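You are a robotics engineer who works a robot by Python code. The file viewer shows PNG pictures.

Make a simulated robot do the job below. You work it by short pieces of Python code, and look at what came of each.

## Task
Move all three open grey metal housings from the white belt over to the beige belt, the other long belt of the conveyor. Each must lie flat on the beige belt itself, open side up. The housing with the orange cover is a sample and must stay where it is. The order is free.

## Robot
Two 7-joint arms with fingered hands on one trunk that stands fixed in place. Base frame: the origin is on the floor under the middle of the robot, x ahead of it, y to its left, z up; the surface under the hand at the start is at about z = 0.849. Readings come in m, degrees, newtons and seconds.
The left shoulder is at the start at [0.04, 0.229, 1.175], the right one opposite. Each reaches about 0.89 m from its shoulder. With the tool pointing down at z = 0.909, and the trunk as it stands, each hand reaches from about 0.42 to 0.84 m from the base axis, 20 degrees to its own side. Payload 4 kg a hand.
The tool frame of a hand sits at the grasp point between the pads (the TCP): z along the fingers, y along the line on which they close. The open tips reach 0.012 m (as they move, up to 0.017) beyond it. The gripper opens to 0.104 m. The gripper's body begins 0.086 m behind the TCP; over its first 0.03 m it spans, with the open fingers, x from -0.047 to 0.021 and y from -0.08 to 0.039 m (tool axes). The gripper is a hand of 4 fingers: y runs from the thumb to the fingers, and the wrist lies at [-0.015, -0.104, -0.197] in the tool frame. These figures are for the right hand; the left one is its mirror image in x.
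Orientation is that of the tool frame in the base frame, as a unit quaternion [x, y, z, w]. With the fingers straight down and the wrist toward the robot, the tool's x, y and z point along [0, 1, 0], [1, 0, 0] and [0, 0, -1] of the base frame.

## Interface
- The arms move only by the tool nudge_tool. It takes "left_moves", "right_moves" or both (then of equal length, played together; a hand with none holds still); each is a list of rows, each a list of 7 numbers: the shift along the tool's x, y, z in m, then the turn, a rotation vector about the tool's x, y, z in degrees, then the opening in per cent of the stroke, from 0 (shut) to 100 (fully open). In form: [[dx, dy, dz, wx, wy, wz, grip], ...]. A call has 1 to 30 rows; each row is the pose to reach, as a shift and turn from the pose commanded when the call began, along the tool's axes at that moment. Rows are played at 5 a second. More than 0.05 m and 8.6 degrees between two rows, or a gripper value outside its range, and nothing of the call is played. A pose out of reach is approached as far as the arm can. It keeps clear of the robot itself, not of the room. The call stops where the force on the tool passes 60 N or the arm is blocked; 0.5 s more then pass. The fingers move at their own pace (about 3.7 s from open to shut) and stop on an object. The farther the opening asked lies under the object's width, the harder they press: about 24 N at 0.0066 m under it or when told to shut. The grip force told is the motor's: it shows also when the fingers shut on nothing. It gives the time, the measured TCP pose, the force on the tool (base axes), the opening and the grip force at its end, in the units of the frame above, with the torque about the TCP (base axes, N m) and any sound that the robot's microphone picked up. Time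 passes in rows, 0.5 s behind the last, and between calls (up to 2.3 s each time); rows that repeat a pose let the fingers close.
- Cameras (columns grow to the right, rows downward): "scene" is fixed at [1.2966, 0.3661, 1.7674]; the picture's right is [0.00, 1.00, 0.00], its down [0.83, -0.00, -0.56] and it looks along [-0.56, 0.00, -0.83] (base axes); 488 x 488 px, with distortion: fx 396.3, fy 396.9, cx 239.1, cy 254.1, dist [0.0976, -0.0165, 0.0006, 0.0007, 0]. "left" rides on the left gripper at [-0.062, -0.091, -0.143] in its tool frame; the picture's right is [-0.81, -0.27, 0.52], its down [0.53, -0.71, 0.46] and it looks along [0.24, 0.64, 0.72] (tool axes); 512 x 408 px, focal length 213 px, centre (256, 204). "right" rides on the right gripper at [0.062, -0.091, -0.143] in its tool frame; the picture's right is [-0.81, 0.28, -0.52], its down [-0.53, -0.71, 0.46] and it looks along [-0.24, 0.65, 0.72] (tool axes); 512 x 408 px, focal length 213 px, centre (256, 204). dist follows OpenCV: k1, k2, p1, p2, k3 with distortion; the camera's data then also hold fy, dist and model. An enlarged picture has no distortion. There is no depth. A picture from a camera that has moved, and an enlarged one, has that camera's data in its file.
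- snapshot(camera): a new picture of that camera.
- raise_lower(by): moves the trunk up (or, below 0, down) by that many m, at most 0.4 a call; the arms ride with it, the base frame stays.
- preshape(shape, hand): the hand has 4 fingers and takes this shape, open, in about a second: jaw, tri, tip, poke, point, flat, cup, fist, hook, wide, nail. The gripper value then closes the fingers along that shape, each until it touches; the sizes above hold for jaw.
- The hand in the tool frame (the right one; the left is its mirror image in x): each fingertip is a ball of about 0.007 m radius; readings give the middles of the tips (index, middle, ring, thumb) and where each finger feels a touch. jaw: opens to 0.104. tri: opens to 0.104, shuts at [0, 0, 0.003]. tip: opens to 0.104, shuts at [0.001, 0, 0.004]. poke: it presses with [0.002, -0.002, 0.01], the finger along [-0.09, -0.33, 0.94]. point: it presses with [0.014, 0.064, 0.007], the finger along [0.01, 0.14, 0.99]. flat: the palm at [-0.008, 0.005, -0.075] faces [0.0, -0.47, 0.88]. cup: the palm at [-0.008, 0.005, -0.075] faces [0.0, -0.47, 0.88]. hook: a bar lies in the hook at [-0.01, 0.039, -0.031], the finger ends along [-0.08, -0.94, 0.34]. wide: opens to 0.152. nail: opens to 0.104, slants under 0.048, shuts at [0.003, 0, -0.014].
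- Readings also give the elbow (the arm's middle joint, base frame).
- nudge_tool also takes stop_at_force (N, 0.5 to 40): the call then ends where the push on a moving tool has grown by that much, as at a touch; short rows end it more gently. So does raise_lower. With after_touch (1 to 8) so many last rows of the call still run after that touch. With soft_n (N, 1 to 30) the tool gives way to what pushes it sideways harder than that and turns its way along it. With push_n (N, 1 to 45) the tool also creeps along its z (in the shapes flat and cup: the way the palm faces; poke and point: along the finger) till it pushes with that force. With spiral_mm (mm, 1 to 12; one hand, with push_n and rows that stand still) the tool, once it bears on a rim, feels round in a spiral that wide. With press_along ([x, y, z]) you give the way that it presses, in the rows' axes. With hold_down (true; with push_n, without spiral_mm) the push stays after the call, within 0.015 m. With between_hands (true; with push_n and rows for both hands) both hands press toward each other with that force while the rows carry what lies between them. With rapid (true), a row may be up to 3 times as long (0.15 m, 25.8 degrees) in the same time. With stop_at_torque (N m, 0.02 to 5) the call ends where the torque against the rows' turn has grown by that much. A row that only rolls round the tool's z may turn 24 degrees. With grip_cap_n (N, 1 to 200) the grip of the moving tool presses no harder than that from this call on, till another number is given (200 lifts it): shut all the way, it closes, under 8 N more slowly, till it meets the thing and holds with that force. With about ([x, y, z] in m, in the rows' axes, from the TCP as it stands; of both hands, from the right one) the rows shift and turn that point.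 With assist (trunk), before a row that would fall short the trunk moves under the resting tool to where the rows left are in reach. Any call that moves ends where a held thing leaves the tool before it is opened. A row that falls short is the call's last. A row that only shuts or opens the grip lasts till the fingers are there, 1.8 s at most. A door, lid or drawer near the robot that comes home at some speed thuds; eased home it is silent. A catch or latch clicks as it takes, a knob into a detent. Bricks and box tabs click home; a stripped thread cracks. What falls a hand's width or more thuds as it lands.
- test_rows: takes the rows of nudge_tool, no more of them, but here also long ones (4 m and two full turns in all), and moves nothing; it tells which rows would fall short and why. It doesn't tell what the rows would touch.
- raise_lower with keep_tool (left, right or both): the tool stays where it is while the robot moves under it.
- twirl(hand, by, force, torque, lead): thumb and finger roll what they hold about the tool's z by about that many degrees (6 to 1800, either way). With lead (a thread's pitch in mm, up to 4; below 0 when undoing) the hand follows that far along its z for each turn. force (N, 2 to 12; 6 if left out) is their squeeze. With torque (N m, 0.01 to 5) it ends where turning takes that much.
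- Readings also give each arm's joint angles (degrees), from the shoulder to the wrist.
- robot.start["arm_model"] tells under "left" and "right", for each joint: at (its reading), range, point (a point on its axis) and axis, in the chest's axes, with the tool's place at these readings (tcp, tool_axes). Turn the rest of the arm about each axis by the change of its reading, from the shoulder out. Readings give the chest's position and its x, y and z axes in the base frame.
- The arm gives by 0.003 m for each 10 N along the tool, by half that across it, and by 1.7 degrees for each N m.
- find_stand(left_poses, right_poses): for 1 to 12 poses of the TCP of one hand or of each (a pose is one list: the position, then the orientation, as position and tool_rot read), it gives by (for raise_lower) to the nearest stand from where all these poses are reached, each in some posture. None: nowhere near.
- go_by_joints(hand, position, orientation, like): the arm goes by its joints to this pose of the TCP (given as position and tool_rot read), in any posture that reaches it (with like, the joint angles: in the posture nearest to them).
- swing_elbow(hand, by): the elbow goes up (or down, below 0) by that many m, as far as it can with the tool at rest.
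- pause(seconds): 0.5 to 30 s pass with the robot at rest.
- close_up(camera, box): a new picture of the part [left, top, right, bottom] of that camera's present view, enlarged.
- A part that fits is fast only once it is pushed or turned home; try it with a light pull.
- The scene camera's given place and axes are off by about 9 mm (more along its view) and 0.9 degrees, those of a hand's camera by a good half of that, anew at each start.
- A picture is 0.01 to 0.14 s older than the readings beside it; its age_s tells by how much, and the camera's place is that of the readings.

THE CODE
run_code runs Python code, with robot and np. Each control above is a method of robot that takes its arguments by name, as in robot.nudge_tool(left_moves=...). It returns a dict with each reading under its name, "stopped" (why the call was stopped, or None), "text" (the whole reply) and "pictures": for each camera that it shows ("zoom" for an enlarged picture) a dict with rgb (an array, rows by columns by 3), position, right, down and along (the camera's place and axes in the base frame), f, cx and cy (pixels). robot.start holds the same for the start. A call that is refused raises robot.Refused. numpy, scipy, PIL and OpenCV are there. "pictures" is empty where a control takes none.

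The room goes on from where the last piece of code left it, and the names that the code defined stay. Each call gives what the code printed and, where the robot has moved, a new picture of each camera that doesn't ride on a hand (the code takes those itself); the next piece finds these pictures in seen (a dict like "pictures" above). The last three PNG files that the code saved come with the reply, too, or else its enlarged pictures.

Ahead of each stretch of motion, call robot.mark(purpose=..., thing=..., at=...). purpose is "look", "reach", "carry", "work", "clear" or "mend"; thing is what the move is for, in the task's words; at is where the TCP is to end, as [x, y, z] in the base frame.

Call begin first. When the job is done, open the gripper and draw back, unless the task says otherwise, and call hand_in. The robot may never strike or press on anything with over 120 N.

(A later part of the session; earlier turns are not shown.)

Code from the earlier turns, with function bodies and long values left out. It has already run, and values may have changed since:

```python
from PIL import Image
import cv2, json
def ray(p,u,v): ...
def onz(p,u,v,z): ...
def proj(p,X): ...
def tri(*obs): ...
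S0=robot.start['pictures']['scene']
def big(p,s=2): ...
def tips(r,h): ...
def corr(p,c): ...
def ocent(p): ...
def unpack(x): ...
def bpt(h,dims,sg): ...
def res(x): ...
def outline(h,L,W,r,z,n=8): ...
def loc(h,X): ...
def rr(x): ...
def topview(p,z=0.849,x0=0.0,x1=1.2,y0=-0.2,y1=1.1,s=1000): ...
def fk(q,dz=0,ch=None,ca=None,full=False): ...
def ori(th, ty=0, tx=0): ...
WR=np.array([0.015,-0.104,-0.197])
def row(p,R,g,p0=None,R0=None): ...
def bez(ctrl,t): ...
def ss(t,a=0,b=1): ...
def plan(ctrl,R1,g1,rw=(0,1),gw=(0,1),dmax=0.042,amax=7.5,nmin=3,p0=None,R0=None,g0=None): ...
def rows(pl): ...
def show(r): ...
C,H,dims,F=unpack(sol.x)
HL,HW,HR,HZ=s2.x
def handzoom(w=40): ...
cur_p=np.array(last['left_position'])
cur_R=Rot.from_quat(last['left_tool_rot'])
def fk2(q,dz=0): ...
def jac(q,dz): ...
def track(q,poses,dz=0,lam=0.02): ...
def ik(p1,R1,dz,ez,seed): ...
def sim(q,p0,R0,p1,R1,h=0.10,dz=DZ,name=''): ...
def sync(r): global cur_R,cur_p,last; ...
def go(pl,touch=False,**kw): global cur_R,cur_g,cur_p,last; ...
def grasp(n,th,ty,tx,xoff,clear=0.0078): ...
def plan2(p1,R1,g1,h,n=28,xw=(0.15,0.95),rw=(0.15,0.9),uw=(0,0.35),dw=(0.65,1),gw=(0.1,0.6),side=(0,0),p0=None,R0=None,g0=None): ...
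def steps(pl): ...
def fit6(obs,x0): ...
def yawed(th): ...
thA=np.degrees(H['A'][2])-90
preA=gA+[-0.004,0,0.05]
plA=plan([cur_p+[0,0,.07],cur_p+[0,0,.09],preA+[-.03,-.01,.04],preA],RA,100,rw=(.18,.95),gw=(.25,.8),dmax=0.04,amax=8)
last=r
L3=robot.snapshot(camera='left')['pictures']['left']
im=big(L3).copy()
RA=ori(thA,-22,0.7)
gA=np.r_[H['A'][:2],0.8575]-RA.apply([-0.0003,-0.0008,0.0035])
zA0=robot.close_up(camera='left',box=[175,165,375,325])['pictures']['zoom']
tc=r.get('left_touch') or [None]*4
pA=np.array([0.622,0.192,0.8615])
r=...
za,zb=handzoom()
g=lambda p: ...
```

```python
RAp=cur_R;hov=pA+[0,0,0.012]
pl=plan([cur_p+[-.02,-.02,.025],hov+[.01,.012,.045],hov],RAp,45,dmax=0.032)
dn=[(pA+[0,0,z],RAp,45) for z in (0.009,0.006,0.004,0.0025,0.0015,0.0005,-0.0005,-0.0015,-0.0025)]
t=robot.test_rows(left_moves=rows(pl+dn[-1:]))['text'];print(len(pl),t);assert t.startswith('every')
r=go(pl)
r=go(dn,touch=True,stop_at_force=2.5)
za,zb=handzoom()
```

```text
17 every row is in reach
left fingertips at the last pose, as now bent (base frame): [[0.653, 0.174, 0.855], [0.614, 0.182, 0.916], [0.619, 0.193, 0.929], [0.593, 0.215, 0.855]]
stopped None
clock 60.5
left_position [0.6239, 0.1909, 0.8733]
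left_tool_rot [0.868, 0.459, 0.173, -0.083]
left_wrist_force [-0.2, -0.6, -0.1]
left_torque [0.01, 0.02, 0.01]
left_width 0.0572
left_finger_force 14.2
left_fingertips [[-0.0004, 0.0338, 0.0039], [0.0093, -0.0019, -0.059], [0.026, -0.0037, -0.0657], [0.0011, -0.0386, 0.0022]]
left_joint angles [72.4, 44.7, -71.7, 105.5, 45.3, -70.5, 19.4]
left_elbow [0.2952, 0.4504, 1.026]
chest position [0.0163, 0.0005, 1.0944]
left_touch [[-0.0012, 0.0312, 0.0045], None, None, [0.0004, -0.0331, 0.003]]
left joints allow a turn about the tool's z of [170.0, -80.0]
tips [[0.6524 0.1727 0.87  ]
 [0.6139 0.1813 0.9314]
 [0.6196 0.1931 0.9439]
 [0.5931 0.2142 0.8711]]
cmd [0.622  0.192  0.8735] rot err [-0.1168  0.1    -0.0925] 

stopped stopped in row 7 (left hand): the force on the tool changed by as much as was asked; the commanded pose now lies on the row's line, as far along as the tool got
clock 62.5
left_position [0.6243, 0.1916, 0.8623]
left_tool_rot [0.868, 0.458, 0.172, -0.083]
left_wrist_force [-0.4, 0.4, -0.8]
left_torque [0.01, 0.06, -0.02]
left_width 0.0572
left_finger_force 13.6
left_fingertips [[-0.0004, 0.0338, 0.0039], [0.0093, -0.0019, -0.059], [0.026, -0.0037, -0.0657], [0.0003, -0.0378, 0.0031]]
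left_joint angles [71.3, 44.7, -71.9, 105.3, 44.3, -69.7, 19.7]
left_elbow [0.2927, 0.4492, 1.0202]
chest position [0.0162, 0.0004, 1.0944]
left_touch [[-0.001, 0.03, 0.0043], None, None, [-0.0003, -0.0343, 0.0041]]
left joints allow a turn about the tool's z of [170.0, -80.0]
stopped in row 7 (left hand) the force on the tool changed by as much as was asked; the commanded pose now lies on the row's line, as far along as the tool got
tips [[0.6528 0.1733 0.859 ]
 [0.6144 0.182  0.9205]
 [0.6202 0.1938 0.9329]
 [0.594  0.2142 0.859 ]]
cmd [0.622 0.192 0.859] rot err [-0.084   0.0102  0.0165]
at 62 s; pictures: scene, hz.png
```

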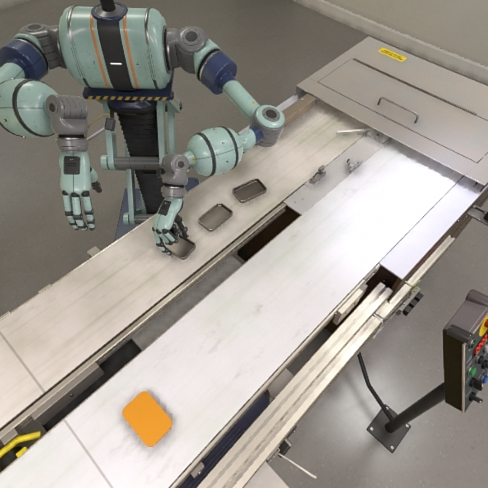

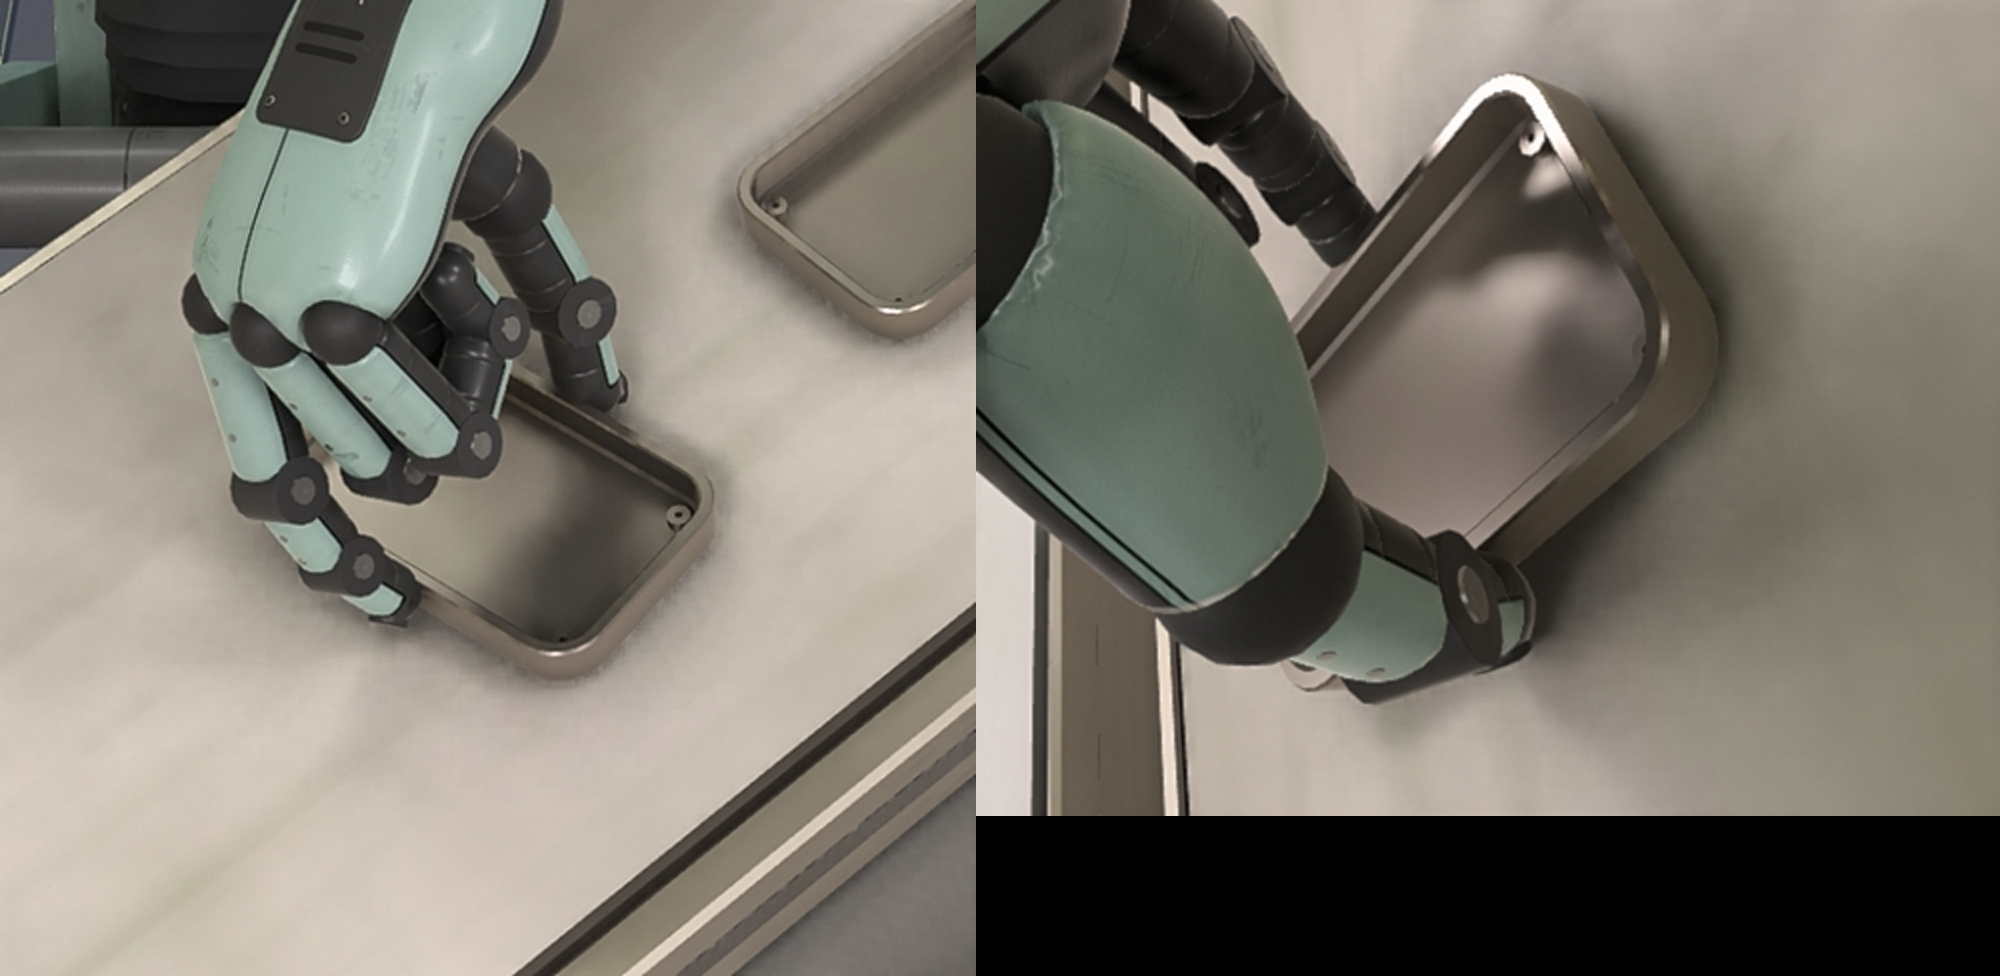

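```python
end=np.array([0.595,0.255,1.01])
robot.mark(purpose='clear',thing='right open grey housing',at=[float(v) for v in end])
pl=[(cur_p.copy(),cur_R,78)]+plan([cur_p+[0,0,.07],cur_p+[0,0,.11],end],cur_R,100,g0=78,gw=(.3,.8),dmax=0.032)
r=go(pl)
S1=robot.snapshot(camera='scene')['pictures']['scene']
print('orange',ocent(S0),ocent(S1))
zf=robot.close_up(camera='scene',box=[150,155,280,285])['pictures']['zoom']
Image.fromarray(big(zf,3)).save('final.png')
Image.fromarray(topview(corr(S1,C['s']))).save('top.png')
```

```text
stopped None
clock 65.8
left_position [0.5943, 0.2526, 1.0079]
left_tool_rot [0.868, 0.458, 0.173, -0.082]
left_wrist_force [0.4, -0.5, -0.5]
left_torque [0.0, -0.02, 0.02]
left_width 0.099
left_finger_force 0.1
left_fingertips [[0.0004, 0.0593, 0.002], [0.0089, -0.0029, -0.0468], [0.0254, -0.0065, -0.0566], [0.0003, -0.0587, 0.0017]]
left_joint angles [83.8, 53.5, -63.5, 109.7, 62.5, -80.3, 10.6]
left_elbow [0.2676, 0.4919, 1.0831]
chest position [0.0163, 0.0005, 1.0943]
left joints allow a turn about the tool's z of [170.0, -110.0]
tips [[0.6438 0.2199 1.0072]
 [0.586  0.247  1.0546]
 [0.5894 0.2587 1.0698]
 [0.5465 0.2866 1.0055]]
cmd [0.595 0.255 1.01 ] rot err [-0.152   0.047  -0.0292] 

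orange [295.0625 837.768 ] [295.0688 837.7409]
at 66 s; pictures: scene, final.png, top.png
```

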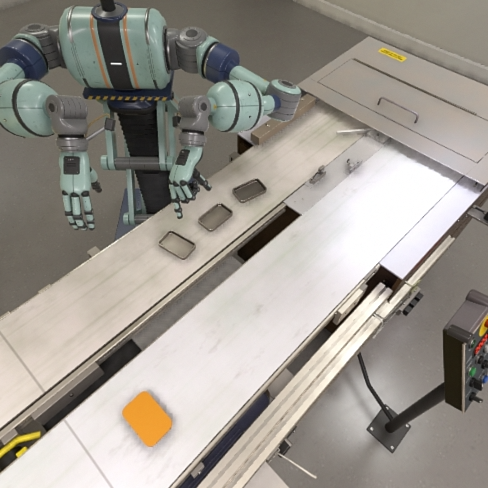

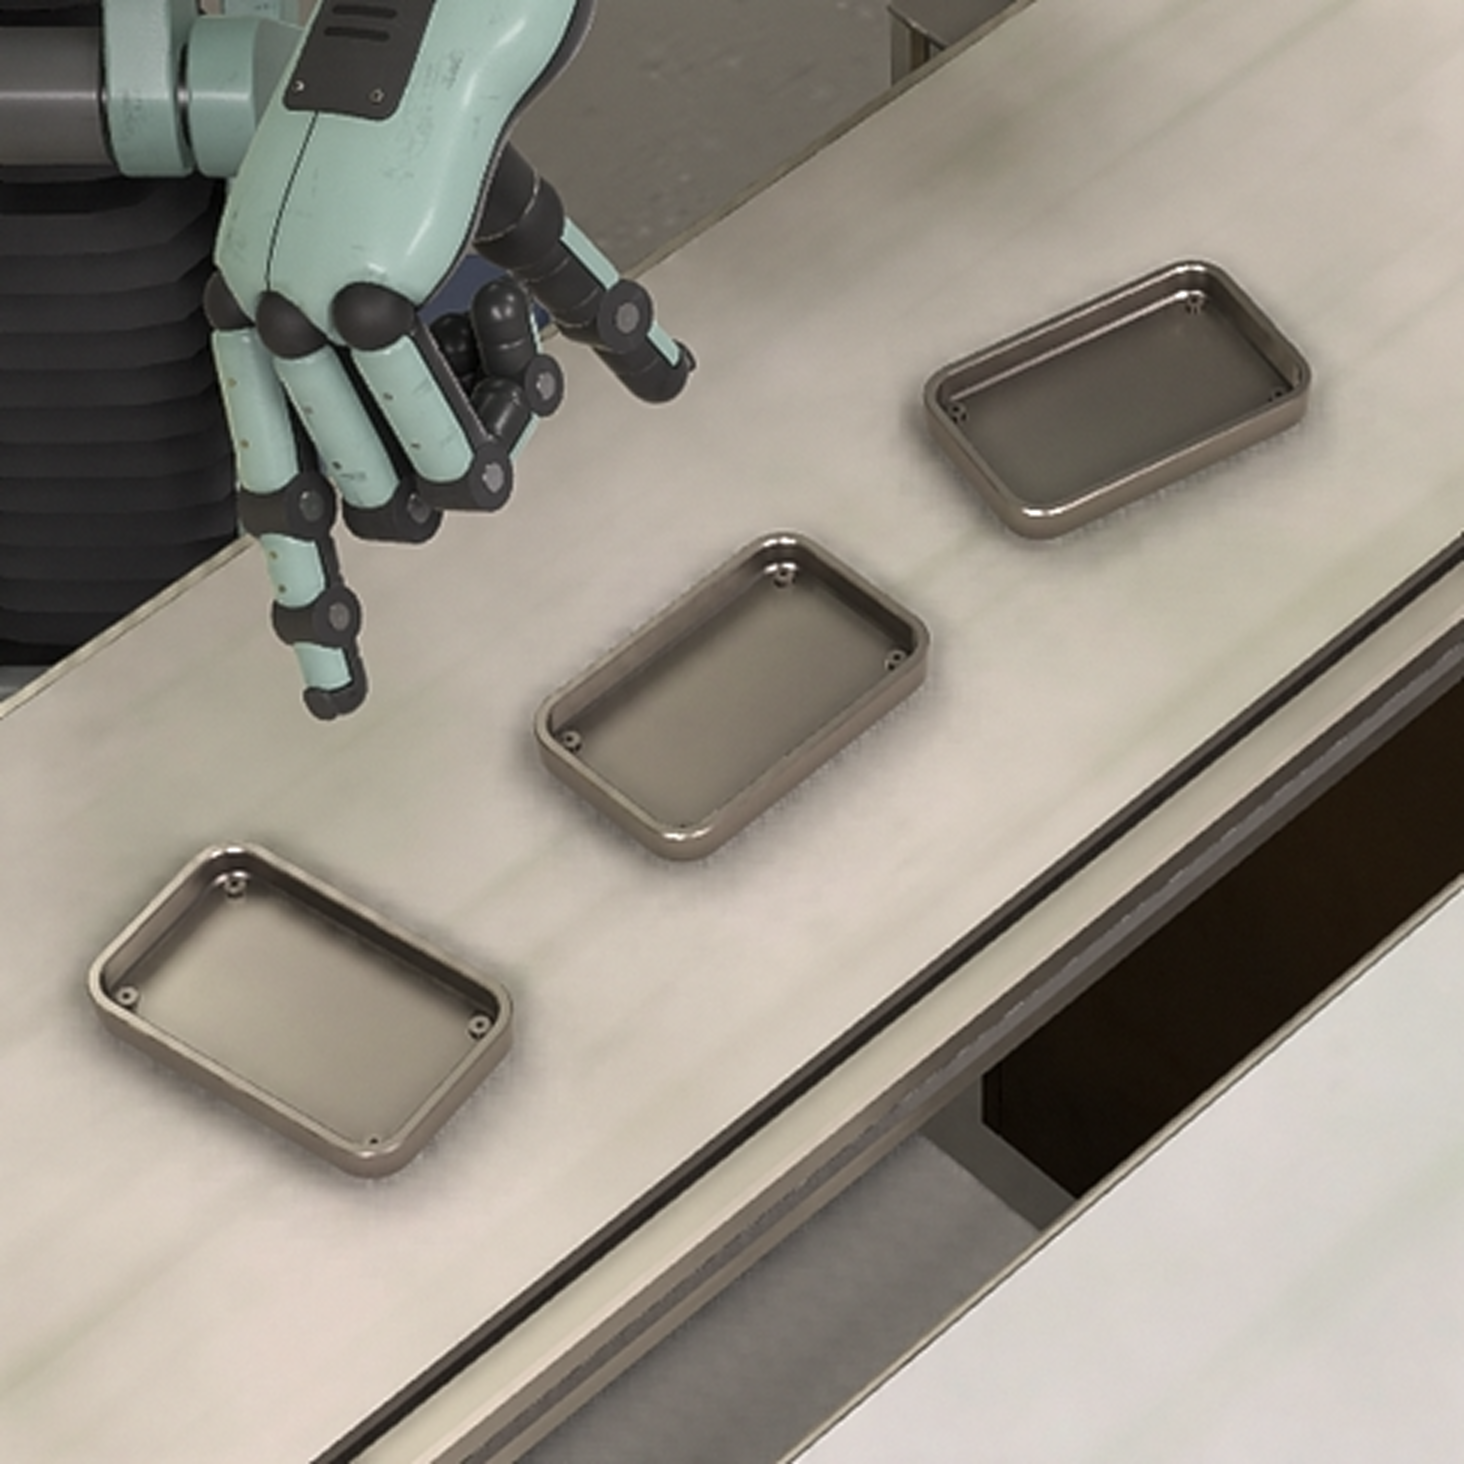

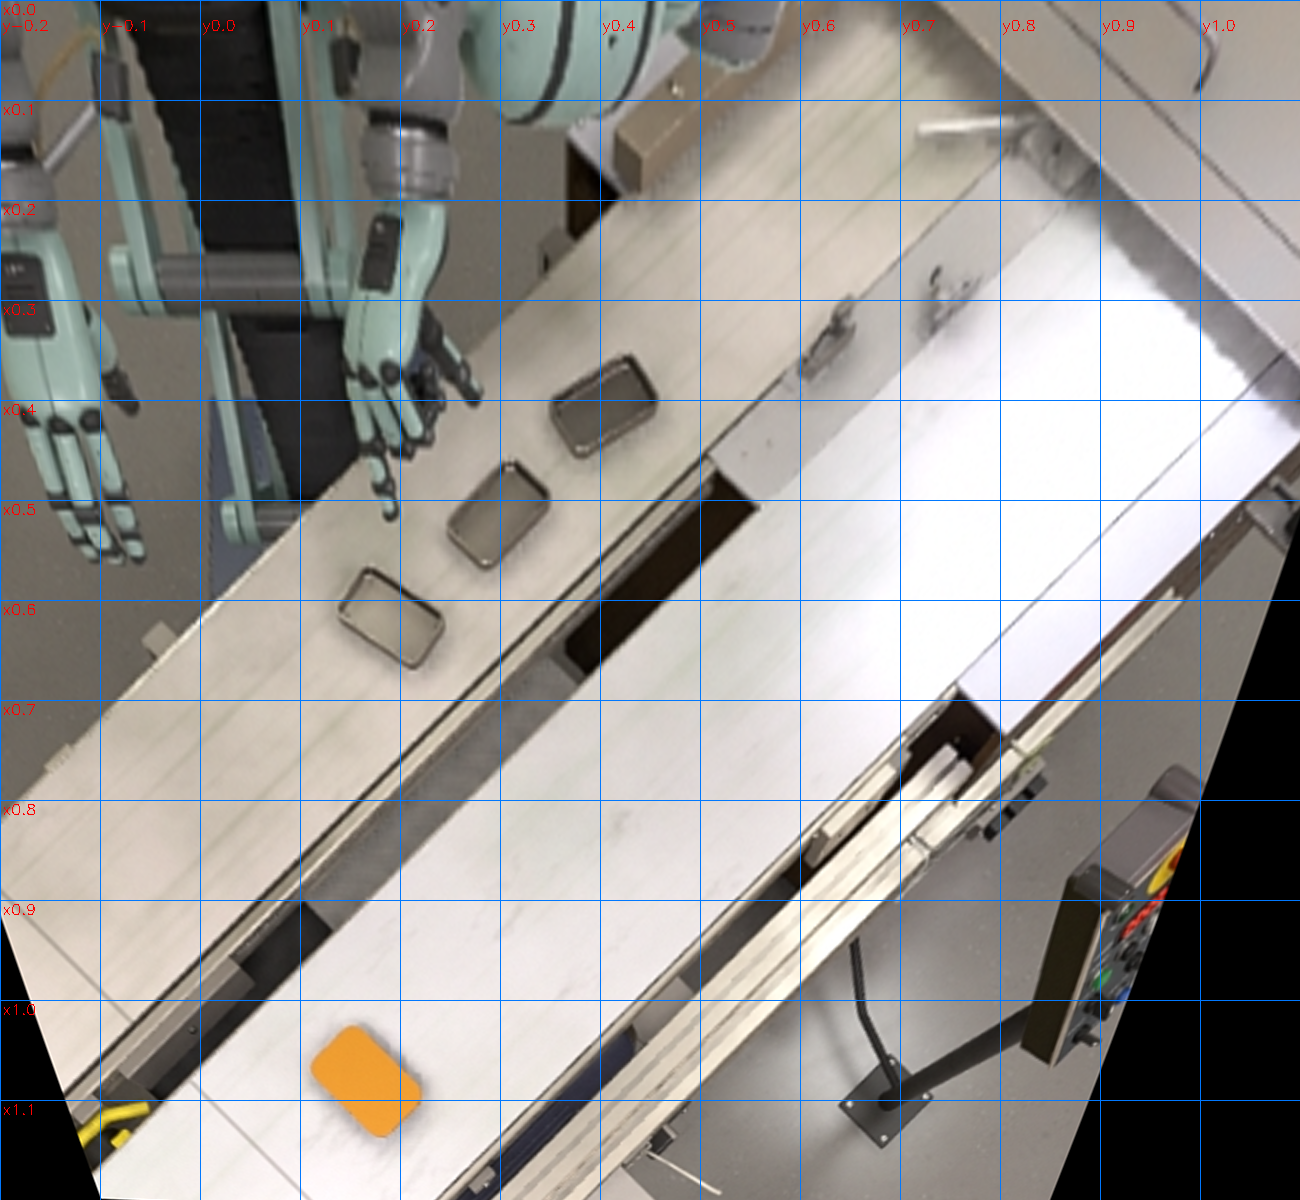

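Request:
hand_in()

```text
Handed in.
```

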